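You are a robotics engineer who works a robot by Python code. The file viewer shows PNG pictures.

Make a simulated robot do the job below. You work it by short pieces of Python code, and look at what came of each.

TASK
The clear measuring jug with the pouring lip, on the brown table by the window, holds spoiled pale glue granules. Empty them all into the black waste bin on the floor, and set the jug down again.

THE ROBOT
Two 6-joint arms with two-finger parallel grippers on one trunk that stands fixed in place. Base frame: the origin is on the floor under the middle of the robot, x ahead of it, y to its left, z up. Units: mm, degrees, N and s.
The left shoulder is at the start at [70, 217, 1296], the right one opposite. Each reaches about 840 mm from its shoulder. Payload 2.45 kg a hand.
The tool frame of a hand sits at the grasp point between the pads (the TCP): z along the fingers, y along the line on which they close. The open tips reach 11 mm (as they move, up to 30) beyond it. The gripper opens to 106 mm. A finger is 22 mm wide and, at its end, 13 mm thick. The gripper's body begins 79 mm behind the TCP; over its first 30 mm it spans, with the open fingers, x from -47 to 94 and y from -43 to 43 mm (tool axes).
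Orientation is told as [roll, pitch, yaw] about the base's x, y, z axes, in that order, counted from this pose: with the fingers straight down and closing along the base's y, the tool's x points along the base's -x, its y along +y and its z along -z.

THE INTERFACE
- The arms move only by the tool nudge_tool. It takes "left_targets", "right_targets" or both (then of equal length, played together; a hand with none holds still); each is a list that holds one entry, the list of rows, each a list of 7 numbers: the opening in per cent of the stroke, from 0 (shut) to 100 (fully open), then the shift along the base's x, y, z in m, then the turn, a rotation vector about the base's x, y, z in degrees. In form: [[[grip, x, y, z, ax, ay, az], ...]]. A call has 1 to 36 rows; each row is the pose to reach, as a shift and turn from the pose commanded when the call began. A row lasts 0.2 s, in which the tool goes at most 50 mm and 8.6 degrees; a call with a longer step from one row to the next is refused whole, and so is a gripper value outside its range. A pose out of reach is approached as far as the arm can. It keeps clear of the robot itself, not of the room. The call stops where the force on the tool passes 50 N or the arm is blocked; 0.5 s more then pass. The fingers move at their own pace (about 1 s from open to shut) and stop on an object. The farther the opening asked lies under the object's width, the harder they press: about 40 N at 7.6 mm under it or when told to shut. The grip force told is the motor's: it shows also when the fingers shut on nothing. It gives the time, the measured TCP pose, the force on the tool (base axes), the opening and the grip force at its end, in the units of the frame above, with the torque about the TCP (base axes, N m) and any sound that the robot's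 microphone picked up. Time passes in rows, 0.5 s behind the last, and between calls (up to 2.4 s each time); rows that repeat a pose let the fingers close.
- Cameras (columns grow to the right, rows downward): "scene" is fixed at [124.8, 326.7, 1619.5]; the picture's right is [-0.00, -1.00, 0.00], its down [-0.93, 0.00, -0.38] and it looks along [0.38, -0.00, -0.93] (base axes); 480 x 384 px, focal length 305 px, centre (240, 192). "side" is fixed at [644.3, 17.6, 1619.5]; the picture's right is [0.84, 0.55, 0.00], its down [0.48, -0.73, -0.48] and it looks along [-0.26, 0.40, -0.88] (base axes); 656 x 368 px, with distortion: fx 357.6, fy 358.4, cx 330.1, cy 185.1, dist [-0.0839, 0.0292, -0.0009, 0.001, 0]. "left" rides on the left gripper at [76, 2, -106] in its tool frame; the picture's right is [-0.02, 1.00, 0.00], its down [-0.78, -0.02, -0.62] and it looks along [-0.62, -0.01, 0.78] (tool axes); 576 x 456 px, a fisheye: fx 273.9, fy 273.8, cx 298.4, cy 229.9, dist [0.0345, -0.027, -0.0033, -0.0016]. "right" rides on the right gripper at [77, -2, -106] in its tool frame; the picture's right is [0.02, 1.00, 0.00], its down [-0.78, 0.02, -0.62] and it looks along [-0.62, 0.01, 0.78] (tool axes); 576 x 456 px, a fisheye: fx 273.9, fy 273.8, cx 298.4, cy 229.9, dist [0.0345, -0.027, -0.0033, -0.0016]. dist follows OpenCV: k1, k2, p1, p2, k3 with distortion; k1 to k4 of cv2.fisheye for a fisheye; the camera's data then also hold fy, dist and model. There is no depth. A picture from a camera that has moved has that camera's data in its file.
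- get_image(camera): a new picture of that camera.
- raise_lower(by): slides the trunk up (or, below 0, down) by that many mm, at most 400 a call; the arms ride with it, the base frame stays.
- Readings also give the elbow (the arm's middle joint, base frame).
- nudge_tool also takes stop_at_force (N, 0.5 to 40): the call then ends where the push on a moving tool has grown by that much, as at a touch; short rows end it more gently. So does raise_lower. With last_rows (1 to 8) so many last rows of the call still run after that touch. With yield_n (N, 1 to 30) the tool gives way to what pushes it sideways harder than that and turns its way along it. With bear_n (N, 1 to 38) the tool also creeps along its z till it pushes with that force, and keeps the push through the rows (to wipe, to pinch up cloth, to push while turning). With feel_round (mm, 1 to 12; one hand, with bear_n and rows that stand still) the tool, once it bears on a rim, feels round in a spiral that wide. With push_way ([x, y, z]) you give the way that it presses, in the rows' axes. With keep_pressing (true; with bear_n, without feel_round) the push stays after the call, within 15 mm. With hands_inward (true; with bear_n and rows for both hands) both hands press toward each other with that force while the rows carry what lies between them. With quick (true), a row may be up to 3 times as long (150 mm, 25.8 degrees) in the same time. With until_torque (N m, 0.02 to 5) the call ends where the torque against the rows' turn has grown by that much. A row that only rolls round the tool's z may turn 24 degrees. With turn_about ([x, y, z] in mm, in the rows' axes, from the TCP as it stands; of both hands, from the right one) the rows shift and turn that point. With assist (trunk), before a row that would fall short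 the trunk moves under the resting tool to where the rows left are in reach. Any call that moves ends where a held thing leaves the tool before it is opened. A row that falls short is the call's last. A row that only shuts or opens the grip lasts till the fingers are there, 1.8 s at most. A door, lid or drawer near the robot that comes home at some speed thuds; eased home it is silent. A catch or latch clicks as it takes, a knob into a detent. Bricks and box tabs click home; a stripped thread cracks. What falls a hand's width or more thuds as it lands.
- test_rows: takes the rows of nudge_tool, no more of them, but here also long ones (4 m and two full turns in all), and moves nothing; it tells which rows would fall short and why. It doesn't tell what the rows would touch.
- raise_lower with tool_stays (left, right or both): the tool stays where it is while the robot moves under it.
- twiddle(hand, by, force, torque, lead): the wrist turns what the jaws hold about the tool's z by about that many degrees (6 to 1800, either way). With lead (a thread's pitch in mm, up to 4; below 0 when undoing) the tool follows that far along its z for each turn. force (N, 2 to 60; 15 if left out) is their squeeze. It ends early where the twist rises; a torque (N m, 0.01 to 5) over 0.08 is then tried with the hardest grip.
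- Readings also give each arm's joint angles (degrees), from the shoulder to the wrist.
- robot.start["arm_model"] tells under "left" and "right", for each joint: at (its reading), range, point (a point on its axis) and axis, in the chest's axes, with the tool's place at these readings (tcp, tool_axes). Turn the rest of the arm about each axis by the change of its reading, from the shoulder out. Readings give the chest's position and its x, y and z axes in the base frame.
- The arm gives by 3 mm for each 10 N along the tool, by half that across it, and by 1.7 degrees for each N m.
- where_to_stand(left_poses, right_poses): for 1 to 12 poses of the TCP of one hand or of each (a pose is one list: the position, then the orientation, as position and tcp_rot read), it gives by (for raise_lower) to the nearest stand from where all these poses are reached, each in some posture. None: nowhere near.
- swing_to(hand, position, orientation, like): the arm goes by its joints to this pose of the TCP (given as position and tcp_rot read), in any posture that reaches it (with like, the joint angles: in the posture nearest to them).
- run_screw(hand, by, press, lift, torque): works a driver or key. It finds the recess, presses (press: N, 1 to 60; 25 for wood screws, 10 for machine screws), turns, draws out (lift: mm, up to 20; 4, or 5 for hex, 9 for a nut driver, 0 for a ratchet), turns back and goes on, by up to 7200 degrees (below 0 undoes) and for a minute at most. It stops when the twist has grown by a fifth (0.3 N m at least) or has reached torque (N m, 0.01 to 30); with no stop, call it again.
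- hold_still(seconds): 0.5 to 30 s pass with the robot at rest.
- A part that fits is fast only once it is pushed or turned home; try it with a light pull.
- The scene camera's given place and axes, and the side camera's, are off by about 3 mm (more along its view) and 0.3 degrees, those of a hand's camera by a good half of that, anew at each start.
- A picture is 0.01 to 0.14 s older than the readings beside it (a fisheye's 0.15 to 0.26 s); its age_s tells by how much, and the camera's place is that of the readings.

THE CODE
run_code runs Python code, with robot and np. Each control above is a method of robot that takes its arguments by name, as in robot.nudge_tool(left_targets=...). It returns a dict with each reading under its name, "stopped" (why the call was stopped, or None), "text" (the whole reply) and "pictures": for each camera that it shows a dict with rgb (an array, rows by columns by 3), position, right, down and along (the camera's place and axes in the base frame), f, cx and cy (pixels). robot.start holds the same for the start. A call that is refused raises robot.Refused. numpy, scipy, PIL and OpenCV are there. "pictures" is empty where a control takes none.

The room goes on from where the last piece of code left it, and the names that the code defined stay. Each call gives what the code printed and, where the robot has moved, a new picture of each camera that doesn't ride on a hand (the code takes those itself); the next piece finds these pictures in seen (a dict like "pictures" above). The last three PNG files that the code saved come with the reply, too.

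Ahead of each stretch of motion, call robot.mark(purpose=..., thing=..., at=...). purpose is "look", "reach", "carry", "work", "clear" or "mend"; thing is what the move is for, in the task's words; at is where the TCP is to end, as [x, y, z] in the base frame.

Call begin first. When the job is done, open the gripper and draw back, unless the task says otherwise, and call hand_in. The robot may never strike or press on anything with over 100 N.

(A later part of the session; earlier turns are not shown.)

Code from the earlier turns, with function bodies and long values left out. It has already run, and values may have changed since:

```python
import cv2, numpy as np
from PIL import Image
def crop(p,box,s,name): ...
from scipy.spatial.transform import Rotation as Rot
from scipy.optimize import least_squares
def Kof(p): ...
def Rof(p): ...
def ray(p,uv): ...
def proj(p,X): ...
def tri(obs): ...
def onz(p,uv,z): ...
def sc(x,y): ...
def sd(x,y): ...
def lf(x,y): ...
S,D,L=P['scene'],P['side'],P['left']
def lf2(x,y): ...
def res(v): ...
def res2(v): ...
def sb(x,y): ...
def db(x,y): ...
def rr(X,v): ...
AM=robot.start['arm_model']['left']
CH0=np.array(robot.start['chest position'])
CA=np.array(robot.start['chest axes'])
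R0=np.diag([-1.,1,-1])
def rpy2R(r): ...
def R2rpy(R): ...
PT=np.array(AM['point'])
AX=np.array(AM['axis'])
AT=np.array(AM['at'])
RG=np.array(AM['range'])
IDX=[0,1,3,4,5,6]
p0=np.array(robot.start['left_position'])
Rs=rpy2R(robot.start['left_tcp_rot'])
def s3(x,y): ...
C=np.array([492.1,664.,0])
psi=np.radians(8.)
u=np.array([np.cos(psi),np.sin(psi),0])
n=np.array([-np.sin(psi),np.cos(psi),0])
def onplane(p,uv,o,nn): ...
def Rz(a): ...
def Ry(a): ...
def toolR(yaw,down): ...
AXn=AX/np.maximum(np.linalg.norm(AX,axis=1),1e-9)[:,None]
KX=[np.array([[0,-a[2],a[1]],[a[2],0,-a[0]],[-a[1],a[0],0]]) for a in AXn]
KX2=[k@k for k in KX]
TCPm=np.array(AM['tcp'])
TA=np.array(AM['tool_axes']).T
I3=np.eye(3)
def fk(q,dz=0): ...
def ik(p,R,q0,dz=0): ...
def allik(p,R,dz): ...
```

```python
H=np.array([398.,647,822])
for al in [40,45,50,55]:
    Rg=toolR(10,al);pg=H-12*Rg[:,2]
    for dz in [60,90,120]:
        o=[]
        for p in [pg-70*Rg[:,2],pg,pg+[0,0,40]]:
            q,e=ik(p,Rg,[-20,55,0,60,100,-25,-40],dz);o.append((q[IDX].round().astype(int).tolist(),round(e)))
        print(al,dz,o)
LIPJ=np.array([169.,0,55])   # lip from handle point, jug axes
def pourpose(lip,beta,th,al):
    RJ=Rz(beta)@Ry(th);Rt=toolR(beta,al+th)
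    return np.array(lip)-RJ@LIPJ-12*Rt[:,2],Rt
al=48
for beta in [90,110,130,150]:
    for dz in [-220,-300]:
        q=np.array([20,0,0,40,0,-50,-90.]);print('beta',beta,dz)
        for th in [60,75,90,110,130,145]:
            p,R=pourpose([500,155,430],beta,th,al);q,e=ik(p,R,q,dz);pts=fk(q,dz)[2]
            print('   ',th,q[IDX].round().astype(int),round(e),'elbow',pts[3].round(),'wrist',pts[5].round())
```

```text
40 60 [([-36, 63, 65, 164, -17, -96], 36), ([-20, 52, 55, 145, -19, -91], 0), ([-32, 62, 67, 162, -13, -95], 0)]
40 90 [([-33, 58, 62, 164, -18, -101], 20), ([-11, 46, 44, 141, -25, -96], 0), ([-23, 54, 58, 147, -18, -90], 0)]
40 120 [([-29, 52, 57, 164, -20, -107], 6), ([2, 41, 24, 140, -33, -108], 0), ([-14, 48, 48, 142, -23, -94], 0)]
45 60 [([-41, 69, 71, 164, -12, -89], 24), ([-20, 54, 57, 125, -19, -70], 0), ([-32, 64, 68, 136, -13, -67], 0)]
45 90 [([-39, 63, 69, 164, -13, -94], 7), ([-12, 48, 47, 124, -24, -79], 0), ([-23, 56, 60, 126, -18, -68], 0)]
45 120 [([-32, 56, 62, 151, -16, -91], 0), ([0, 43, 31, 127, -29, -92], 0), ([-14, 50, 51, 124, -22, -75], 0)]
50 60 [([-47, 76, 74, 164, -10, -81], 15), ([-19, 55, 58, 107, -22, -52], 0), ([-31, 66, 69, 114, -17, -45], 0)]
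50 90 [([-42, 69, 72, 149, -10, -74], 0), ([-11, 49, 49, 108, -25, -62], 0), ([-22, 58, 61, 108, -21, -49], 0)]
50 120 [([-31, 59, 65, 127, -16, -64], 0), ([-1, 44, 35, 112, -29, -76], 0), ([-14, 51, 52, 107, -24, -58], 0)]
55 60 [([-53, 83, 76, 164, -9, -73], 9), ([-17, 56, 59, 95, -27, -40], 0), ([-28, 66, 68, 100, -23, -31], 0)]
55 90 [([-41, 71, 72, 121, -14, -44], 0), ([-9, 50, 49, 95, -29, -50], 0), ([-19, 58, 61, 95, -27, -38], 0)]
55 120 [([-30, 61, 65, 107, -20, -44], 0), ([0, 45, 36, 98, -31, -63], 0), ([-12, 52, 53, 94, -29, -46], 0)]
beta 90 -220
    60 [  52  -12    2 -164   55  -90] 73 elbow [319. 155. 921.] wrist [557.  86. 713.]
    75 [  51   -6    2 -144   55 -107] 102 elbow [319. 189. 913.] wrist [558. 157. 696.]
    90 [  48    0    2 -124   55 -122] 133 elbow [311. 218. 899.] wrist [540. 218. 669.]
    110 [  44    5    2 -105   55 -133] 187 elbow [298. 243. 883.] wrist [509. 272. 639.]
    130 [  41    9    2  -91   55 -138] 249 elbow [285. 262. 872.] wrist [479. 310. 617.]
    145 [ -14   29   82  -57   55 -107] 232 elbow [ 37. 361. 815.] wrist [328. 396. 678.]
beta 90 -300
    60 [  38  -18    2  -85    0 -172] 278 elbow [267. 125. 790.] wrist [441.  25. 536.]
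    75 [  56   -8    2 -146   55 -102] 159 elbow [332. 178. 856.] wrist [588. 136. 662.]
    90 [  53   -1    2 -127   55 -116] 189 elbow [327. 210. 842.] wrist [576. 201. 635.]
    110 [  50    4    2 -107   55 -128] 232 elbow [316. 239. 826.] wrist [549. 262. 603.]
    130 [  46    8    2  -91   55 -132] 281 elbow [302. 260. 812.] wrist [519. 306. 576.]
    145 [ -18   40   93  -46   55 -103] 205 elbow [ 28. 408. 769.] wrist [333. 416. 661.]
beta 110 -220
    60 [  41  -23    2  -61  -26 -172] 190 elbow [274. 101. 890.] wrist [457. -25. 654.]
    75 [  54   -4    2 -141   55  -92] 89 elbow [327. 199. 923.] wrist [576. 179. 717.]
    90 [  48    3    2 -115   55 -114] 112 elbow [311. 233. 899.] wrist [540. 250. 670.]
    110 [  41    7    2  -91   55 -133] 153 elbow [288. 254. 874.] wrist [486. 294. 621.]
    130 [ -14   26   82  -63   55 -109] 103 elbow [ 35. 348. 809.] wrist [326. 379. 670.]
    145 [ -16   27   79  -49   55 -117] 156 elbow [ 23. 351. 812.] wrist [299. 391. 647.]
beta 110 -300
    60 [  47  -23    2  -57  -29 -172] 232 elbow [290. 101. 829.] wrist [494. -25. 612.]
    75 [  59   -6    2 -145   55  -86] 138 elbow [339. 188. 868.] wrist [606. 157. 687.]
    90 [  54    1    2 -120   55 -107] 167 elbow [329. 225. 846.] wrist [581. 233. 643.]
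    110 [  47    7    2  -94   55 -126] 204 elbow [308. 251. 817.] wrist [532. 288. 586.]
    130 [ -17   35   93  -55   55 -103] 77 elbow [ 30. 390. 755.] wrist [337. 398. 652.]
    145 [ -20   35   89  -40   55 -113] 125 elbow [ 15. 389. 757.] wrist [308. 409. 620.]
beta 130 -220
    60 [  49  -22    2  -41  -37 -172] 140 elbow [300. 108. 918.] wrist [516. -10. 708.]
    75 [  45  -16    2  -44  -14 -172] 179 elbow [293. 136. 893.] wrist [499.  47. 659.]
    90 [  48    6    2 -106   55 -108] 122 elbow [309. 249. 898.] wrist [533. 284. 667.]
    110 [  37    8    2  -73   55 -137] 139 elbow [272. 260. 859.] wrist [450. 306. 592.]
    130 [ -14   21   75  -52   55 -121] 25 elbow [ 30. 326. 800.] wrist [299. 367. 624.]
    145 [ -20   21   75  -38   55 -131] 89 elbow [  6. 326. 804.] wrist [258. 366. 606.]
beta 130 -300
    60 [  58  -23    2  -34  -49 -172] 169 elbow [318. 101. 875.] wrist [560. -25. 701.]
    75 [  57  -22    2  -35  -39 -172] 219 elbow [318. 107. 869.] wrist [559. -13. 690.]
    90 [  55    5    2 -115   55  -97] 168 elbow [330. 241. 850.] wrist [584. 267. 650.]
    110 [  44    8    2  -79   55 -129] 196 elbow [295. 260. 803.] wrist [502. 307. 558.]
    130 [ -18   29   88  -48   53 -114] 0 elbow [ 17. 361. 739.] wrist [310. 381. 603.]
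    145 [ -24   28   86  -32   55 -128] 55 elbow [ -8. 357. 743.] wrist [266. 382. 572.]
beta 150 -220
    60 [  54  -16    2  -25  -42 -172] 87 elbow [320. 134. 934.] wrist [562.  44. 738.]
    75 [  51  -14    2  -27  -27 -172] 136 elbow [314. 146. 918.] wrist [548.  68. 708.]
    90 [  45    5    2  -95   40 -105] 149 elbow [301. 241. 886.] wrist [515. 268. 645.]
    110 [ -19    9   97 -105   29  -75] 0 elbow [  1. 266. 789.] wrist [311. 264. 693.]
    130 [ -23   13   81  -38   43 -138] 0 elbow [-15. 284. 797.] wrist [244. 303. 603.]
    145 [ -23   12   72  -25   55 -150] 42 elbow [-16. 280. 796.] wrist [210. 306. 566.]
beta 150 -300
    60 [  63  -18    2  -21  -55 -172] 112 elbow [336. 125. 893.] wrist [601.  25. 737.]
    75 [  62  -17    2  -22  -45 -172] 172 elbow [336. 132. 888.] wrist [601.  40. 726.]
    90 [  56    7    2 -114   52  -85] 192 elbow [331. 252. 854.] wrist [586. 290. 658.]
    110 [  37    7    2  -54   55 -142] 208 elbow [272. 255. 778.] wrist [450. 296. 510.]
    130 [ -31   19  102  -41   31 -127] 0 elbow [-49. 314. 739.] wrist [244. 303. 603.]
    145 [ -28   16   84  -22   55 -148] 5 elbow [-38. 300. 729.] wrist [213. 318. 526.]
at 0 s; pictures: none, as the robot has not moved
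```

```python
al=50
for beta in [80,100,120,140]:
    for dz in [-220,-290]:
        q=np.array([20,0,0,40,0,-50,90.]);print('beta',beta,dz)
        for th in [60,75,90,110,130,145]:
            p,R=pourpose([500,160,430],beta,th,al);q,e=ik(p,R,q,dz);pts=fk(q,dz)[2]
            print('   ',th,q[IDX].round().astype(int),round(e),'elbow',pts[3].round(),'wrist',pts[5].round())
```

```text
beta 80 -220
    60 [ 15 -15  73   5 -90  84] 0 elbow [171. 139. 805.] wrist [491. 107. 764.]
    75 [ 17  -3  73  32 -95  82] 0 elbow [184. 201. 799.] wrist [506. 194. 767.]
    90 [ 21   7  62  55 -96  76] 0 elbow [205. 256. 811.] wrist [521. 279. 746.]
    110 [  44   15   11   70 -100   49] 6 elbow [293. 294. 891.] wrist [533. 376. 690.]
    130 [  39   20   11   86 -108   47] 78 elbow [270. 320. 877.] wrist [485. 431. 663.]
    145 [  35   22   11   98 -113   49] 140 elbow [251. 329. 865.] wrist [447. 451. 638.]
beta 80 -290
    60 [  14  -18   85    2 -102   85] 0 elbow [168. 125. 739.] wrist [491. 107. 764.]
    75 [  17   -4   85   32 -105   89] 0 elbow [184. 198. 730.] wrist [506. 194. 767.]
    90 [  20    9   77   59 -103   87] 0 elbow [198. 263. 739.] wrist [521. 279. 746.]
    110 [  29   18   49   81 -106   72] 0 elbow [234. 307. 772.] wrist [538. 378. 686.]
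    130 [  44   21   11   87 -114   52] 42 elbow [283. 324. 825.] wrist [513. 440. 629.]
    145 [  36   23   14  102 -115   56] 102 elbow [257. 332. 802.] wrist [472. 456. 594.]
beta 100 -220
    60 [ 19 -14  67   6 -82 103] 0 elbow [191. 144. 812.] wrist [509. 107. 764.]
    75 [ 14  -3  76  31 -84  99] 0 elbow [172. 200. 795.] wrist [494. 194. 767.]
    90 [ 12   9  75  58 -82  93] 0 elbow [159. 262. 794.] wrist [479. 279. 746.]
    110 [ 15  19  56  90 -85  73] 0 elbow [170. 313. 810.] wrist [462. 378. 686.]
    130 [  32   21   11  101 -101   46] 26 elbow [243. 325. 856.] wrist [429. 442. 619.]
    145 [  27   23   11  113 -107   45] 84 elbow [221. 332. 844.] wrist [384. 457. 594.]
beta 100 -290
    60 [ 18 -17  80   3 -94 105] 0 elbow [187. 131. 744.] wrist [509. 107. 764.]
    75 [ 14  -4  88  31 -95 105] 0 elbow [173. 197. 725.] wrist [494. 194. 767.]
    90 [ 11  10  88  59 -89 103] 0 elbow [156. 271. 724.] wrist [479. 279. 746.]
    110 [ 10  23  74  93 -85  87] 0 elbow [146. 333. 740.] wrist [462. 378. 686.]
    130 [  21   24   38  110 -100   63] 0 elbow [195. 340. 763.] wrist [449. 451. 595.]
    145 [  31   24   11  114 -112   49] 41 elbow [234. 339. 787.] wrist [412. 470. 550.]
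beta 120 -220
    60 [ 23 -13  62   5 -74 123] 0 elbow [210. 152. 819.] wrist [527. 113. 764.]
    75 [ 12  -4  79  27 -74 116] 0 elbow [160. 196. 791.] wrist [483. 190. 767.]
    90 [  4   8  85  54 -67 109] 0 elbow [118. 257. 783.] wrist [440. 264. 746.]
    110 [ -3  20  77  95 -61  84] 0 elbow [ 86. 318. 794.] wrist [389. 352. 686.]
    130 [  4  22  47 124 -80  54] 0 elbow [120. 327. 802.] wrist [352. 416. 595.]
    145 [  19   20   11  128 -102   37] 32 elbow [189. 321. 822.] wrist [318. 434. 546.]
beta 120 -290
    60 [ 22 -15  75   3 -86 124] 0 elbow [205. 141. 749.] wrist [527. 113. 764.]
    75 [ 12  -5  91  25 -85 122] 0 elbow [162. 192. 722.] wrist [483. 190. 767.]
    90 [  3   9  97  52 -74 119] 0 elbow [118. 266. 714.] wrist [440. 264. 746.]
    110 [ -6  25  93  94 -59  97] 0 elbow [ 69. 345. 735.] wrist [389. 352. 686.]
    130 [ -7  28  72 128 -71  66] 0 elbow [ 69. 356. 741.] wrist [352. 416. 595.]
    145 [  6  24  39 137 -95  50] 0 elbow [130. 337. 738.] wrist [336. 444. 513.]
beta 140 -220
    60 [ 26 -11  58   2 -68 143] 0 elbow [226. 162. 826.] wrist [541. 125. 764.]
    75 [ 10  -5  81  18 -65 136] 0 elbow [151. 189. 789.] wrist [474. 182. 767.]
    90 [ -3   4  92  41 -54 127] 0 elbow [ 86. 236. 778.] wrist [408. 237. 746.]
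    110 [-15  15  91  90 -38  93] 0 elbow [ 24. 296. 791.] wrist [331. 302. 686.]
    130 [-16  18  71 138 -55  48] 0 elbow [ 22. 309. 795.] wrist [274. 350. 595.]
    145 [ -1  15  34 148 -86  31] 0 elbow [ 96. 296. 788.] wrist [249. 371. 513.]
beta 140 -290
    60 [ 25 -12  72   0 -81 144] 0 elbow [219. 153. 754.] wrist [541. 125. 764.]
    75 [ 10  -7  93  16 -76 140] 0 elbow [153. 183. 720.] wrist [474. 182. 767.]
    90 [ -3   5 105  37 -63 137] 0 elbow [ 86. 242. 708.] wrist [408. 237. 746.]
    110 [-18  21 106  81 -37 112] 0 elbow [ 11. 324. 733.] wrist [331. 302. 686.]
    130 [-24  24  91 140 -45  56] 0 elbow [-13. 340. 746.] wrist [274. 350. 595.]
    145 [-18  20  68 153 -70  40] 0 elbow [ 14. 320. 730.] wrist [249. 371. 513.]
at 0 s; pictures: none, as the robot has not moved
```

```python
from scipy.interpolate import PchipInterpolator as PC
print('stool seat',[onz(D,lf(*q),595).round() for q in [(445,278),(568,366),(635,305)]],'foot',onz(D,lf(600,512),0).round(),'table leg',onz(D,lf(703,447),0).round(), onz(D,lf(742,370),100).round())
BOX={'stool':([-120,405,0],[215,730,605]),'table':([-700,510,670],[543,1250,734]),'shelf':([650,580,0],[1600,1200,1900])}
def dbox(X,b): return np.linalg.norm(np.maximum(np.maximum(np.array(b[0])-X,X-np.array(b[1])),0),axis=-1).min()
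def clear(q,dz):
    p,R,pts=fk(q,dz);ch=[pts[1],pts[3],pts[4],pts[5],p]
    X=np.vstack([np.linspace(a,b,12) for a,b in zip(ch,ch[1:])])
    return {k:int(dbox(X,b)) for k,b in BOX.items()}
al=50
KT=[40,60,80,100,120,135,145]
KL=np.array([[490,250,525,100],[505,190,470,105],[515,150,438,110],[520,140,430,113],[520,138,436,116],[520,138,450,119],[520,138,462,121]],float)
PL=PC(KT,KL)
for dz in [-270,-300]:
    q=np.array([20,0,0,40,0,-50,90.]);print(dz)
    for th in [40,50,60,70,80,90,100,110,120,130,135,145]:
        v=PL(th);p,R=pourpose(v[:3],v[3],th,al);q,e=ik(p,R,q,dz);pts=fk(q,dz)[2]
        print('   ',th,q[IDX].round().astype(int),round(e),'tcp',p.round(),'wrist',pts[5].round(),clear(q,dz))
Rg=toolR(10,al);pg=H-12*Rg[:,2];uu=Rz(10)[:,0]
for off in [(-45,15),(-45,30),(-40,48)]:
    p=pg+off[0]*uu+[0,0,off[1]];q,e=ik(p,Rg,[-20,55,0,60,100,-25,-40],100);print(off,p.round(),q.round(),round(e))
print(robot.where_to_stand(left_poses=[list(pg)+list(R2rpy(Rg)),list(pg-45*uu+[0,0,25])+list(R2rpy(Rg)),list(pg+[0,0,40])+list(R2rpy(Rg))])['text'])
ps=[]
for th in [40,60,80,100,120,135,145]:
    v=PL(th);p,R=pourpose(v[:3],v[3],th,al);ps.append(list(p)+list(R2rpy(R)))
print(robot.where_to_stand(left_poses=ps)['text'])
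```

```text
stool seat [array([-87., 434., 595.]), array([204., 412., 595.]), array([229., 571., 595.])] foot [245. 368.   0.] table leg [360. 640.   0.] [351. 825. 100.]
-270
    40 [  21  -20   81  -19 -103  103] 0 tcp [519.  88. 603.] wrist [519.  88. 821.] {'stool': 336, 'table': 381, 'shelf': 509}
    50 [  21  -17   81   -6 -100  107] 0 tcp [530.  72. 600.] wrist [522. 109. 814.] {'stool': 319, 'table': 370, 'shelf': 488}
    60 [ 20 -12  82   7 -96 110] 0 tcp [538.  66. 600.] wrist [519. 138. 804.] {'stool': 296, 'table': 353, 'shelf': 461}
    70 [ 18  -7  84  21 -91 112] 0 tcp [542.  67. 601.] wrist [509. 171. 789.] {'stool': 270, 'table': 330, 'shelf': 432}
    80 [ 14  -1  86  36 -85 112] 0 tcp [541.  79. 604.] wrist [493. 210. 770.] {'stool': 235, 'table': 299, 'shelf': 402}
    90 [ 10   6  87  53 -79 109] 0 tcp [535. 101. 609.] wrist [474. 255. 749.] {'stool': 194, 'table': 255, 'shelf': 369}
    100 [  6  14  86  71 -72 103] 0 tcp [526. 127. 612.] wrist [452. 300. 721.] {'stool': 155, 'table': 210, 'shelf': 343}
    110 [  2  19  82  90 -68  92] 0 tcp [513. 154. 614.] wrist [428. 340. 688.] {'stool': 126, 'table': 169, 'shelf': 326}
    120 [  0  23  75 108 -68  79] 0 tcp [499. 182. 612.] wrist [405. 374. 650.] {'stool': 100, 'table': 137, 'shelf': 320}
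    130 [  0  24  67 122 -73  67] 0 tcp [483. 207. 609.] wrist [381. 399. 609.] {'stool': 73, 'table': 125, 'shelf': 323}
    135 [  0  24  61 128 -77  62] 0 tcp [475. 219. 607.] wrist [370. 408. 588.] {'stool': 59, 'table': 126, 'shelf': 328}
    145 [  4  22  47 137 -89  53] 0 tcp [459. 240. 601.] wrist [351. 419. 545.] {'stool': 40, 'table': 133, 'shelf': 339}
-300
    40 [  22  -21   85  -21 -107  102] 0 tcp [519.  88. 603.] wrist [519.  88. 821.] {'stool': 329, 'table': 373, 'shelf': 509}
    50 [  23  -18   85   -7 -105  107] 0 tcp [530.  72. 600.] wrist [522. 109. 814.] {'stool': 311, 'table': 364, 'shelf': 488}
    60 [  21  -13   86    7 -101  111] 0 tcp [538.  66. 600.] wrist [519. 138. 804.] {'stool': 286, 'table': 349, 'shelf': 461}
    70 [ 18  -8  88  21 -96 114] 0 tcp [542.  67. 601.] wrist [509. 171. 789.] {'stool': 258, 'table': 328, 'shelf': 432}
    80 [ 15  -1  90  36 -89 115] 0 tcp [541.  79. 604.] wrist [493. 210. 770.] {'stool': 223, 'table': 299, 'shelf': 402}
    90 [ 10   7  92  53 -82 113] 0 tcp [535. 101. 609.] wrist [474. 255. 749.] {'stool': 180, 'table': 253, 'shelf': 369}
    100 [  6  15  91  71 -74 108] 0 tcp [526. 127. 612.] wrist [452. 300. 721.] {'stool': 139, 'table': 209, 'shelf': 343}
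    110 [  1  21  88  90 -68  98] 0 tcp [513. 154. 614.] wrist [428. 340. 688.] {'stool': 108, 'table': 169, 'shelf': 326}
    120 [ -2  25  82 108 -66  85] 0 tcp [499. 182. 612.] wrist [405. 374. 650.] {'stool': 83, 'table': 137, 'shelf': 320}
    130 [ -3  26  75 124 -70  72] 0 tcp [483. 207. 609.] wrist [381. 399. 609.] {'stool': 57, 'table': 125, 'shelf': 323}
    135 [ -3  26  71 130 -73  67] 0 tcp [475. 219. 607.] wrist [370. 408. 589.] {'stool': 45, 'table': 125, 'shelf': 328}
    145 [ -1  24  59 140 -83  57] 0 tcp [459. 240. 601.] wrist [351. 419. 545.] {'stool': 24, 'table': 133, 'shelf': 339}
(-45, 15) [346. 638. 846.] [-26.  54.   0.  59. 123. -19. -67.] 0
(-45, 30) [346. 638. 861.] [-30.  58.   0.  64. 126. -17. -65.] 0
(-40, 48) [351. 639. 879.] [-34.  62.   0.  68. 129. -14. -62.] 0
by: -600.0
by: None
at 0 s; pictures: scene, side
```

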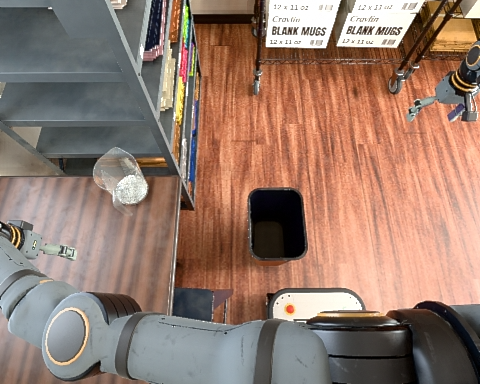

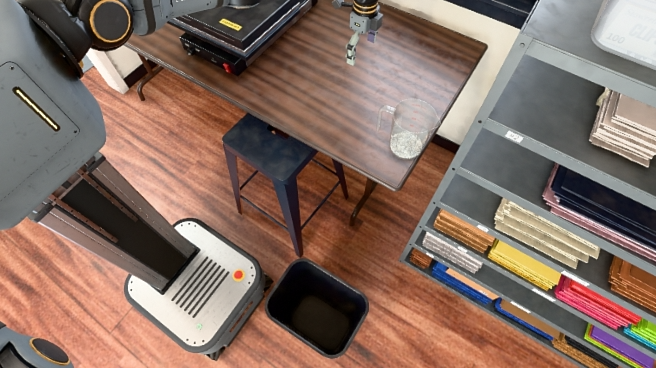

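```python
def ws(p,R): return robot.where_to_stand(left_poses=[[float(x) for x in list(p)+list(R2rpy(R))]])['text']
for a in [40,50,60]:
    Rg=toolR(10,a);pg=H-12*Rg[:,2]
    print(a,R2rpy(Rg).round(),ws(pg,Rg),ws(pg-45*uu+[0,0,25],Rg),ws(pg+[0,0,40],Rg))
for th in [40,60,80,100,120,135,145]:
    v=PL(th);p,R=pourpose(v[:3],v[3],th,50);print(th,R2rpy(R).round(),ws(p,R))
def mkrows(poses,pc,Rc,grips):
    if np.isscalar(grips): grips=[grips]*len(poses)
    return [[float(g)]+((np.array(p)-pc)/1000).tolist()+Rot.from_matrix(R@Rc.T).as_rotvec(degrees=True).tolist() for (p,R),g in zip(poses,grips)]
Rg=toolR(10,50);pg=H-12*Rg[:,2]
# same arm shape as with the trunk 100 higher
print(robot.test_rows(left_targets=[mkrows([(pg-45*uu+[0,0,-75],Rg),(pg+[0,0,-100],Rg),(pg+[0,0,-60],Rg)],p0,Rs,100)])['text'])
```

```text
40 [  0. -50.  10.] by: 0.0 by: 100.0 by: -600.0
50 [  0. -40.  10.] by: 0.0 by: -600.0 by: 100.0
60 [  0. -30.  10.] by: 0.0 by: 100.0 by: -500.0
40 [  0.   0. 100.] by: None
60 [  0.  20. 105.] by: None
80 [  0.  40. 110.] by: -300.0
100 [ -0.  60. 113.] by: -300.0
120 [  0.  80. 116.] by: -400.0
135 [-180.   85.  -61.] by: -400.0
145 [180.  75. -59.] by: -400.0
every row is in reach
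at 0 s; pictures: scene, side
```

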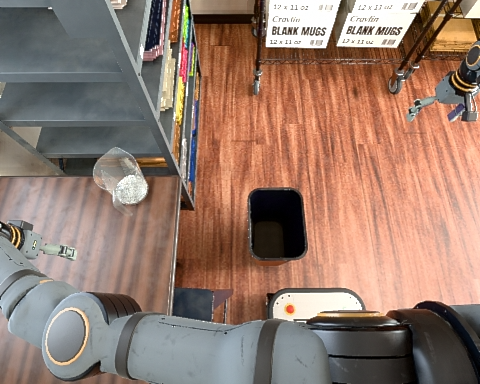

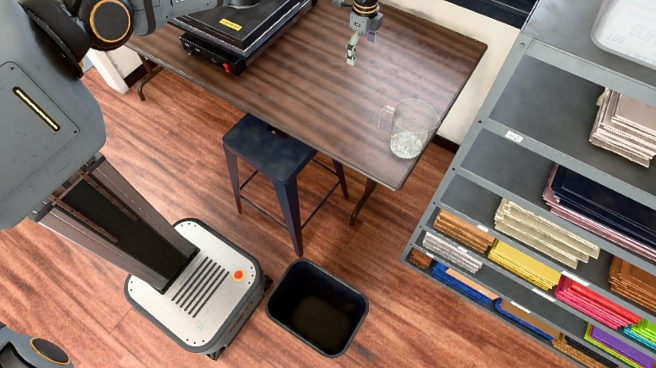

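```python
def T(poses,dz):
    return robot.test_rows(left_targets=[mkrows([(np.array(p)-[0,0,d],R) for (p,R),d in zip(poses,dz)],p0,Rs,100)])['text']
pp=[]
ths=[40,50,60,70,80,90,100,110,120,130,135,145]
for th in ths:
    v=PL(th);pp.append(pourpose(v[:3],v[3],th,50))
print(T(pp,[-270]*len(pp)))
for y in [200,180,160,140,120,100]:
    print(y,T([([520,y,603],toolR(100,90))],[-270])[:200])
```

```text
left hand would fall short: row 1, 2, 3, 4, 5 (row 1: the arm can't take that pose from this posture; short by 695.0 mm and 94.0 degrees; another posture of the arm reaches the last pose; with assist the robot looks for a place from which the rows are in reach)
200 left hand would fall short: row 1 (row 1: the arm can't take that pose from this posture; short by 584.0 mm and 93.0 degrees; another posture of the arm reaches the last pose; with assist the robot lo
180 left hand would fall short: row 1 (row 1: the arm can't take that pose from this posture; short by 605.0 mm and 93.0 degrees; another posture of the arm reaches the last pose; with assist the robot lo
160 left hand would fall short: row 1 (row 1: the arm can't take that pose from this posture; short by 622.0 mm and 93.0 degrees; another posture of the arm reaches the last pose; with assist the robot lo
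140 left hand would fall short: row 1 (row 1: the arm can't take that pose from this posture; short by 645.0 mm and 94.0 degrees; the last pose is in reach with the trunk moved by 150.0 mm; with assist th
120 left hand would fall short: row 1 (row 1: the arm can't take that pose from this posture; short by 664.0 mm and 94.0 degrees; the last pose is in reach with the trunk moved by 150.0 mm; with assist th
100 left hand would fall short: row 1 (row 1: the arm can't take that pose from this posture; short by 685.0 mm and 94.0 degrees; no clear posture reaches the last pose from here; it does with the tool tu
at 0 s; pictures: scene, side
```

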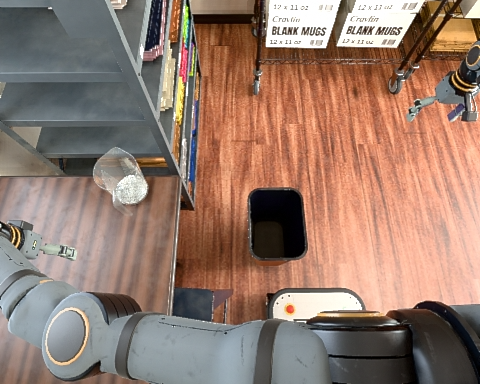

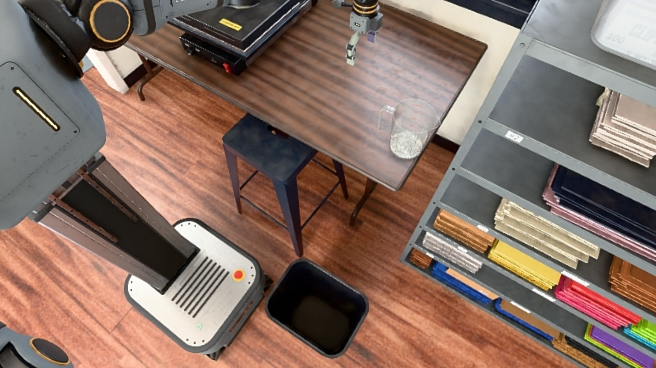

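```python
pre=[(pg-45*uu+[0,0,25],Rg),(pg,Rg),(pg+[0,-10,40],Rg),([440,480,930],toolR(45,52)),([490,330,960],toolR(80,70))]
print(T(pre,[100]*5))
for y in [240,220,200,180,160,140,120,100]:
    q,e=ik(np.array([520,y,603]),toolR(100,90),[20,0,0,40,0,-50,90.],-270)
    print(y,q.round(),T(pre+[([520,y,603],toolR(100,90))],[100]*5+[-270])[:260])
print(T(pre+pp,[100]*5+[-270]*len(pp)))
```

```text
every row is in reach
240 [  21.    4.    0.   86.    4. -106.  100.] every row is in reach
220 [  21.    0.    0.   86.    0. -106.  100.] every row is in reach
200 [  21.   -3.    0.   86.   -3. -106.  100.] every row is in reach
180 [  21.   -6.    0.   85.   -6. -106.  100.] every row is in reach
160 [  21.   -9.    0.   85.   -9. -106.  101.] every row is in reach
140 [  21.  -12.    0.   84.  -12. -105.  101.] left hand would fall short: row 6 (row 6: the arm would meet the robot's body; short by 35.0 mm and 5.0 degrees; the last pose is in reach with the trunk moved by 150.0 mm; with assist the robot looks for a place from which the rows are in reach)
120 [  21.  -15.    0.   83.  -15. -104.  102.] left hand would fall short: row 6 (row 6: the arm would meet the robot's body; short by 67.0 mm and 9.0 degrees; the last pose is in reach with the trunk moved by 150.0 mm; with assist the robot looks for a place from which the rows are in reach)
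100 [  21.  -18.    0.   82.  -18. -103.  103.] left hand would fall short: row 6 (row 6: the arm would meet the robot's body; short by 97.0 mm and 13.0 degrees; no clear posture reaches the last pose from here; it does with the tool turned by [-12.0, 9.0, 0.0] degrees about the base axes; with assist the r
left hand would fall short: row 6, 7, 8, 9 (row 6: the arm would meet the robot's body; short by 115.0 mm and 14.0 degrees; another posture of the arm reaches the last pose; with assist the robot looks for a place from which the rows are in reach)
at 0 s; pictures: scene, side
```

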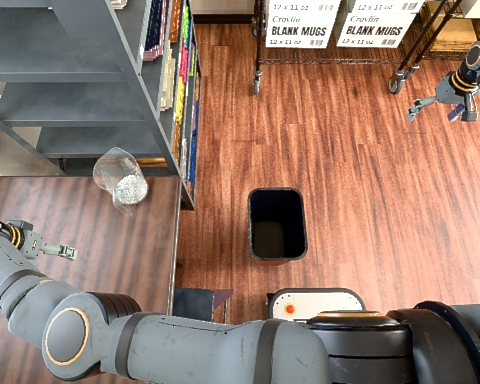

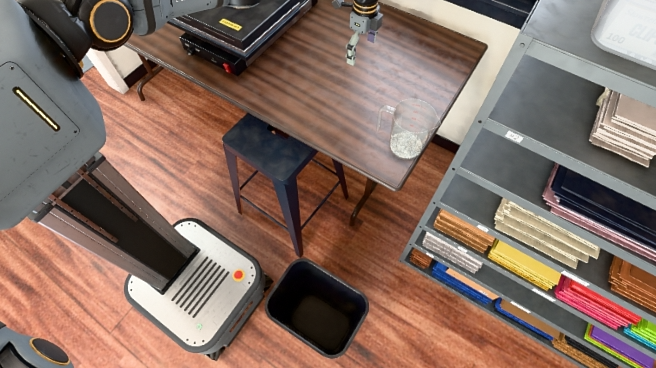

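```python
al=50
KT=[40,50,60,70,80,100,120,130,140]
KL=np.array([[485,340,530,98],[490,284,500,99],[495,230,472,100],[500,178,450,101],[503,150,436,102],[505,138,430,103],[505,135,436,104],[503,135,445,105],[500,135,462,108]],float)
PL=PC(KT,KL)
for dz in [-270,-290]:
    q=np.array([20,0,0,40,0,-50,90.]);print(dz);pp=[]
    for th in [40,50,60,70,80,90,100,110,120,130,135,140]:
        v=PL(th);p,R=pourpose(v[:3],v[3],th,al);q,e=ik(p,R,q,dz);pts=fk(q,dz)[2];pp.append((p,R))
        print('   ',th,q[IDX].round().astype(int),round(e),'tcp',p.round(),'wrist',pts[5].round(),clear(q,dz))
    print(T(pre+pp,[100]*5+[dz]*len(pp)))
```

```text
-270
    40 [  18   -7   89   -7 -108   98] 0 tcp [508. 177. 608.] wrist [508. 177. 826.] {'stool': 269, 'table': 329, 'shelf': 427}
    50 [  18   -7   89    3 -105  102] 0 tcp [513. 137. 606.] wrist [507. 174. 820.] {'stool': 270, 'table': 330, 'shelf': 430}
    60 [  17   -7   88   13 -101  105] 0 tcp [517. 104. 602.] wrist [504. 177. 806.] {'stool': 267, 'table': 327, 'shelf': 428}
    70 [ 15  -6  87  24 -95 106] 0 tcp [520.  76. 600.] wrist [499. 183. 788.] {'stool': 260, 'table': 322, 'shelf': 424}
    80 [ 13  -1  87  38 -90 105] 0 tcp [519.  76. 602.] wrist [490. 212. 768.] {'stool': 233, 'table': 297, 'shelf': 401}
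    90 [ 11   7  86  56 -85 103] 0 tcp [514.  97. 608.] wrist [478. 259. 748.] {'stool': 193, 'table': 250, 'shelf': 363}
    100 [  9  14  82  73 -81  96] 0 tcp [508. 124. 612.] wrist [466. 307. 721.] {'stool': 157, 'table': 202, 'shelf': 329}
    110 [  8  19  75  90 -80  87] 0 tcp [501. 153. 614.] wrist [454. 351. 688.] {'stool': 130, 'table': 158, 'shelf': 301}
    120 [  9  22  65 104 -83  76] 0 tcp [493. 182. 612.] wrist [442. 390. 650.] {'stool': 112, 'table': 122, 'shelf': 282}
    130 [ 12  23  52 115 -90  66] 0 tcp [483. 211. 610.] wrist [427. 420. 610.] {'stool': 97, 'table': 107, 'shelf': 274}
    135 [ 13  23  45 119 -94  62] 0 tcp [476. 224. 610.] wrist [416. 432. 591.] {'stool': 89, 'table': 107, 'shelf': 277}
    140 [ 14  23  40 124 -98  59] 0 tcp [467. 236. 611.] wrist [401. 439. 573.] {'stool': 79, 'table': 109, 'shelf': 285}
every row is in reach
-290
    40 [  19   -7   92   -7 -111   98] 0 tcp [508. 177. 608.] wrist [508. 177. 826.] {'stool': 261, 'table': 327, 'shelf': 427}
    50 [  19   -8   91    3 -108  102] 0 tcp [513. 137. 606.] wrist [507. 174. 820.] {'stool': 262, 'table': 329, 'shelf': 430}
    60 [  18   -7   90   13 -104  106] 0 tcp [517. 104. 602.] wrist [504. 177. 806.] {'stool': 258, 'table': 326, 'shelf': 428}
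    70 [ 16  -6  90  24 -98 107] 0 tcp [520.  76. 600.] wrist [499. 183. 788.] {'stool': 251, 'table': 321, 'shelf': 424}
    80 [ 14  -1  90  38 -93 108] 0 tcp [519.  76. 602.] wrist [490. 212. 768.] {'stool': 224, 'table': 297, 'shelf': 401}
    90 [ 11   7  89  56 -87 106] 0 tcp [514.  97. 608.] wrist [478. 259. 748.] {'stool': 183, 'table': 250, 'shelf': 363}
    100 [  9  15  85  73 -82 100] 0 tcp [508. 124. 612.] wrist [466. 307. 721.] {'stool': 146, 'table': 202, 'shelf': 329}
    110 [  7  20  79  90 -80  91] 0 tcp [501. 153. 614.] wrist [454. 351. 688.] {'stool': 117, 'table': 158, 'shelf': 301}
    120 [  7  23  70 105 -82  80] 0 tcp [493. 182. 612.] wrist [442. 390. 650.] {'stool': 98, 'table': 122, 'shelf': 282}
    130 [  9  24  59 116 -88  70] 0 tcp [483. 211. 610.] wrist [427. 420. 610.] {'stool': 81, 'table': 107, 'shelf': 274}
    135 [ 10  25  53 121 -92  66] 0 tcp [476. 224. 610.] wrist [416. 432. 591.] {'stool': 73, 'table': 108, 'shelf': 277}
    140 [  9  25  49 127 -94  63] 0 tcp [467. 236. 611.] wrist [401. 439. 573.] {'stool': 62, 'table': 110, 'shelf': 285}
every row is in reach
at 0 s; pictures: scene, side
```

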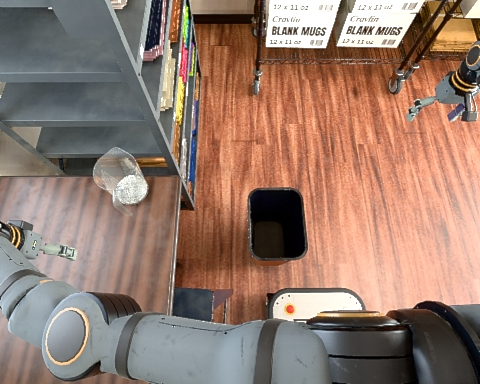

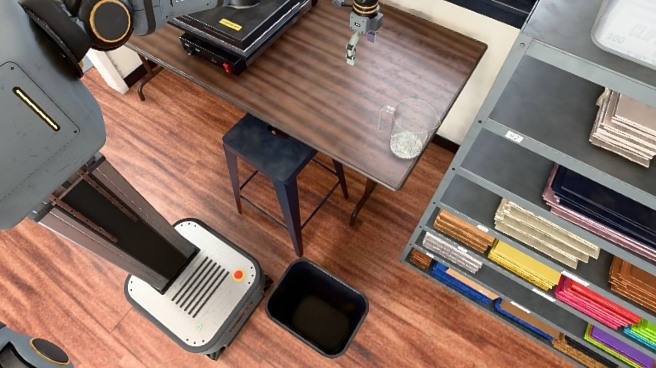

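```python
from scipy.spatial.transform import Slerp
def ease(s): return s*s*(3-2*s)
def seg(pa,Ra,pb,Rb,n,f=ease):
    rv=Rot.from_matrix(Rb@Ra.T).as_rotvec()
    return [(pa+(np.array(pb)-pa)*f(i/n),Rot.from_rotvec(rv*f(i/n)).as_matrix()@Ra) for i in range(1,n+1)]
def cur(r): return np.array(r['left_position'],float),rpy2R(r['left_tcp_rot'])
def show(r):
    print('stopped:',r['stopped']);print('\n'.join(l for l in r['text'].split('\n') if not l.startswith('right_') and not l.startswith('chest axes')))
al=48;Rg=toolR(10,al);H=np.array([398.,647,820]);pg=H-12*Rg[:,2];ppre=pg-45*uu+[0,0,22]
robot.mark(purpose='reach',thing='handle of the clear measuring jug',at=pg.round().tolist())
r=robot.raise_lower(by=110);show(r)
pc,Rc=cur(r)
poses=seg(pc,Rc,ppre,Rg,10)
rows=mkrows(poses,pc,Rc,np.linspace(96,60,10))
t=robot.test_rows(left_targets=[rows])['text'];print(t)
if 'every row' in t:
    r=robot.nudge_tool(left_targets=[rows]);show(r)
    L1=robot.get_image(camera='left')['pictures']['left'];crop(L1,(0,0,576,456),2,'c.png')
```

```text
stopped: None
time_s: 2.1
left_position: [256.8, 776.0, 1011.7]
left_tcp_rot: [-0.3, 0.2, 0.0]
left_wrist_force: [0.3, -0.1, 0.2]
left_wrist_torque: [0.0, -0.01, -0.01]
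left_grip_width: 106.1
left_grip_force: 0.1
left_joint angles: [2.1, 72.1, 0.0, 32.4, 78.4, -76.2, -55.8]
left_elbow: [100.7, 501.8, 1316.1]
trunk travel left (down, up): [-878.0, 62.0]
chest position: [5.0, 3.1, 1403.9]
every row is in reach
stopped: None
time_s: 5.3
left_position: [344.1, 634.1, 853.5]
left_tcp_rot: [0.4, -42.0, 9.7]
left_wrist_force: [0.0, 0.3, -0.4]
left_wrist_torque: [0.04, 0.01, -0.01]
left_grip_width: 63.2
left_grip_force: 0.0
left_joint angles: [-28.0, 54.1, 0.0, 60.6, 133.0, -16.6, -76.0]
left_elbow: [14.1, 458.4, 1235.3]
left joints allow a turn about the tool's z of: [100.0, -250.0]
trunk travel left (down, up): [-878.0, 62.0]
chest position: [3.3, 2.1, 1405.3]
at 5 s; pictures: scene, side, c.png
```

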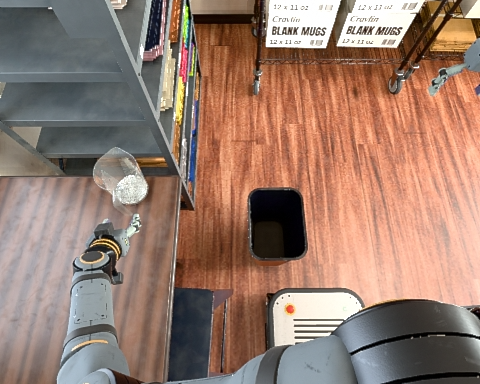

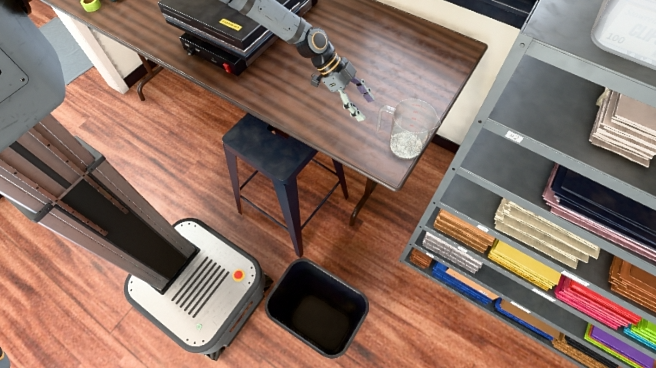

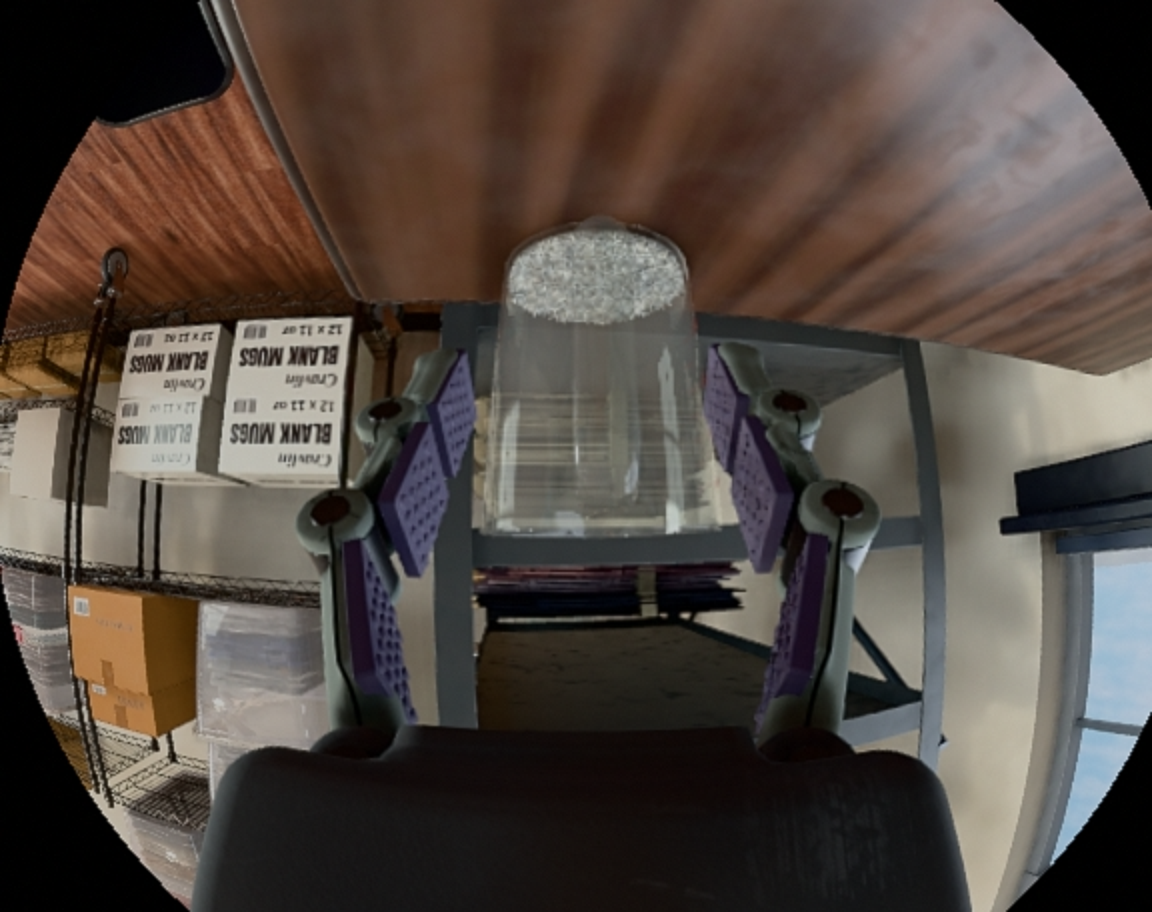

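```python
def avg(cam,n=6):
    ps=[robot.get_image(camera=cam)['pictures'][cam] for _ in range(n)]
    p=dict(ps[-1]);p['rgb']=np.mean([x['rgb'] for x in ps],axis=0).round().astype(np.uint8);return p
L1=avg('left')
def cropc(p,box,s,name,lo=30,hi=170,marks=None):
    a=p['rgb'][box[1]:box[3],box[0]:box[2]].astype(float)
    a=np.clip((a-lo)/(hi-lo),0,1)*255
    a=cv2.resize(a.astype(np.uint8),None,fx=s,fy=s,interpolation=cv2.INTER_CUBIC)
    if marks is not None:
        for q in proj(p,marks):
            cv2.circle(a,(int((q[0]-box[0]+.5)*s),int((q[1]-box[1]+.5)*s)),2,(0,255,0),-1)
    Image.fromarray(a).save(name)
nn=Rz(10)[:,1]
mk=[np.r_[H[:2],z]+s*11*nn for z in range(750,860,10) for s in(-1,1)]
mk+=[C+[58*np.cos(a),58*np.sin(a),875] for a in np.linspace(0,6.28,24)]+[C+[46*np.cos(a),46*np.sin(a),730] for a in np.linspace(0,6.28,24)]
cropc(L1,(225,95,375,280),6,'a.png');cropc(L1,(225,95,375,280),6,'b.png',marks=mk)
print(L1['position'])
```

```text
[218.1 613.8 882.9]
at 5 s; pictures: a.png, b.png
```

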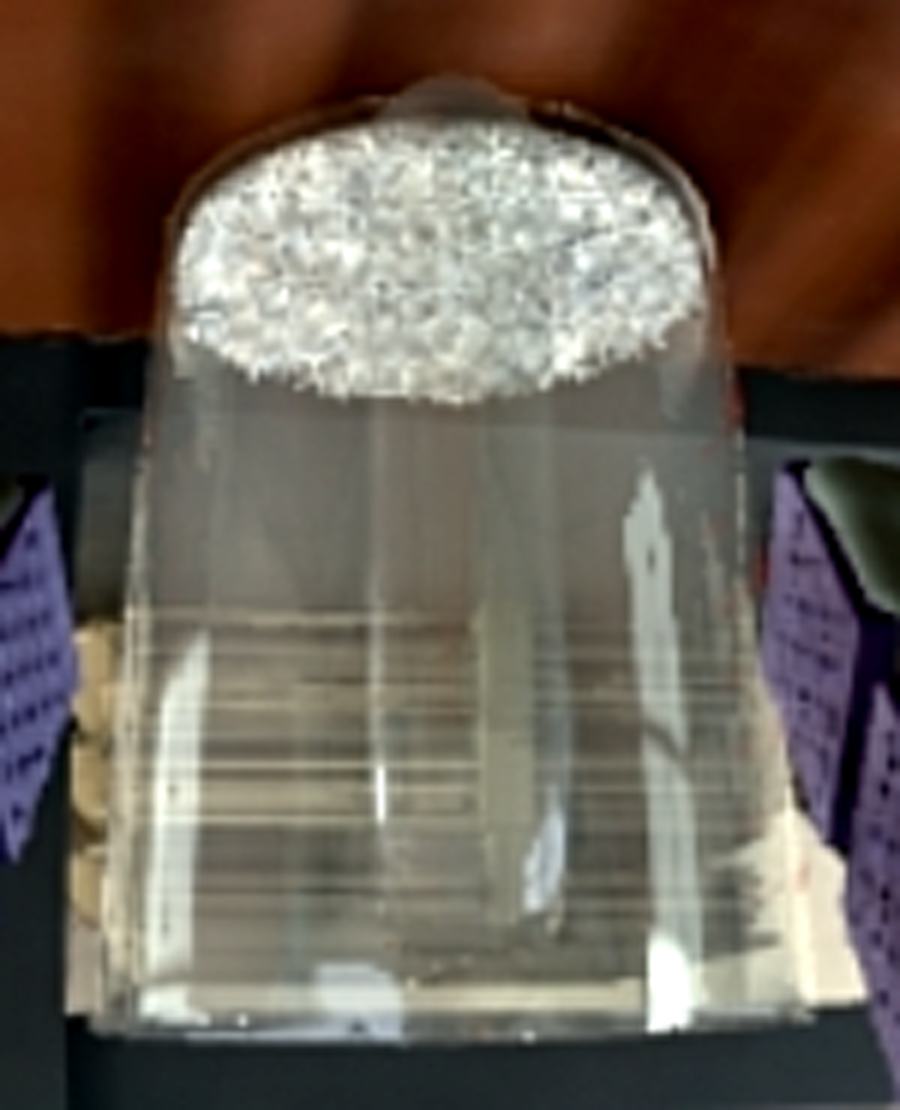

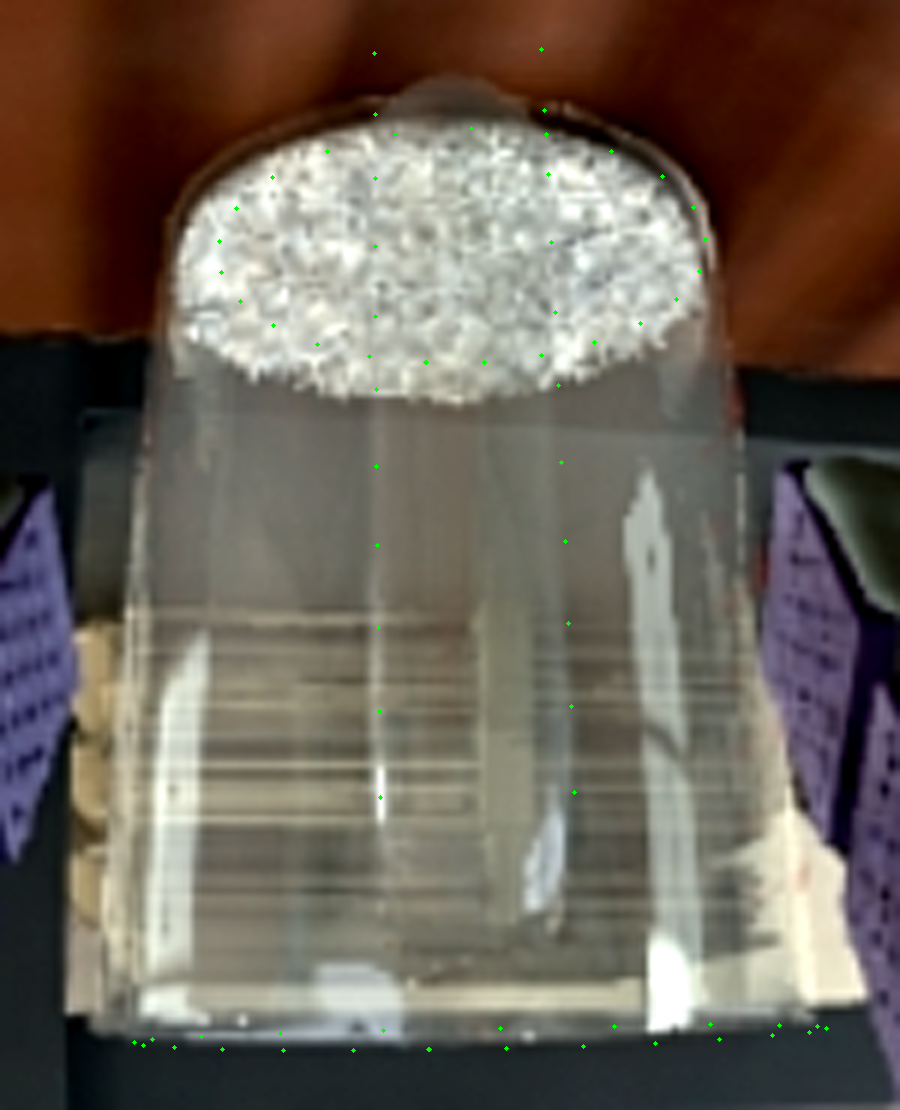

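```python
pc,Rc=cur(r)
print(proj(L1,[pc+Rc@[11,0,25],pc+Rc@[-11,0,25]])*2+.5)
print(proj(L1,[pc+Rc@[11,-31.6,25],pc+Rc@[-11,-31.6,25],pc+Rc@[11,31.6,25],pc+Rc@[-11,31.6,25]])*2+.5)
def l6(x,y): return (225+(x+.5)/6-.5,95+(y+.5)/6-.5)
for uv,y in [((52,480),-31.6),((78,660),-31.6),((12,862),-31.6),((780,466),31.6),((760,645),31.6),((832,855),31.6),((862,620),31.6)]:
    d=Rc.T@ray(L1,l6(*uv));o=Rc.T@(L1['position']-pc);print(uv,(o+d*(y-o[1])/d[1]).round(1))
for a,b in [((52,480),(780,466)),((78,660),(760,645)),((12,862),(832,855))]:
    o=Rc.T@(L1['position']-pc);da=Rc.T@ray(L1,l6(*a));db_=Rc.T@ray(L1,l6(*b))
    s=np.linalg.lstsq(np.c_[-da,db_],[0,63.2,0],rcond=None)[0];print('pad mid',(o+(da*s[0]+db_*s[1])/2).round(1))
d=ray(L1,l6(471,570));nrm=np.cross(d,[0,0,1]);nrm/=np.linalg.norm(nrm)
for q in [(339,165),(275,310),(212,465)]: print('from first hand view',onplane(L,lf2(*q),L1['position'],nrm).round(1))
for q in [(203,255),(190,335)]: print('from side',onplane(D,sd(*q),L1['position'],nrm).round(1))
print(ppre,pc)
```

```text
[[595.17094583 340.65163623]
 [596.93667053 409.65245549]]
[[478.30341695 344.53134804]
 [488.6736267  412.13642202]
 [712.76022759 340.05031639]
 [705.75486435 408.3536919 ]]
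(52, 480) [ 15.6 -31.6  12.9]
(78, 660) [ -1.4 -31.6  11.6]
(12, 862) [ -1.1 -31.6 -16.1]
(780, 466) [ 7.9 31.6 28.3]
(760, 645) [-12.5  31.6  29.3]
(832, 855) [-9.3 31.6 -7.1]
(862, 620) [12.  31.6 -5.4]
pad mid [12.2 -1.9 19.7]
pad mid [-6.2 -2.2 19.3]
pad mid [ -4.7  -1.5 -12.1]
from first hand view [397.8 646.9 767.5]
from first hand view [396.1 646.6 804.8]
from first hand view [395.1 646.4 838.5]
from side [399.  647.1 843.2]
from side [399.5 647.2 799.3]
[345.77607101 637.79151228 850.91773791] [344.1 634.1 853.5]
at 5 s; pictures: none, as the robot has not moved
```

```python
yaw0=9;Rg=toolR(yaw0,al);H=np.array([398.,648.5,820]);pg=H-11*Rg[:,2]
robot.mark(purpose='reach',thing='handle of the clear measuring jug',at=pg.round().tolist())
rows=mkrows(seg(pc,Rc,pg,Rg,6),pc,Rc,np.linspace(57,42,6))
r=robot.nudge_tool(left_targets=[rows]);show(r);print(pg)
L2=avg('left',3);crop(L2,(0,0,576,456),2,'c.png')
D2=avg('side',3);crop(D2,(325,60,465,180),7,'b.png')
```

```text
stopped: None
time_s: 6.9
left_position: [389.8, 649.1, 828.1]
left_tcp_rot: [-0.3, -42.2, 9.5]
left_wrist_force: [0.4, 0.6, 0.0]
left_wrist_torque: [0.0, 0.0, -0.01]
left_grip_width: 43.9
left_grip_force: 0.1
left_joint angles: [-4.2, 45.6, 0.0, 37.6, 118.7, -28.4, -80.4]
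left_elbow: [83.2, 429.5, 1196.4]
left joints allow a turn about the tool's z of: [90.0, -250.0]
trunk travel left (down, up): [-878.0, 62.0]
chest position: [3.7, 2.1, 1405.3]
[390.73018252 647.34857403 828.17459308]
at 7 s; pictures: scene, side, c.png, b.png
```

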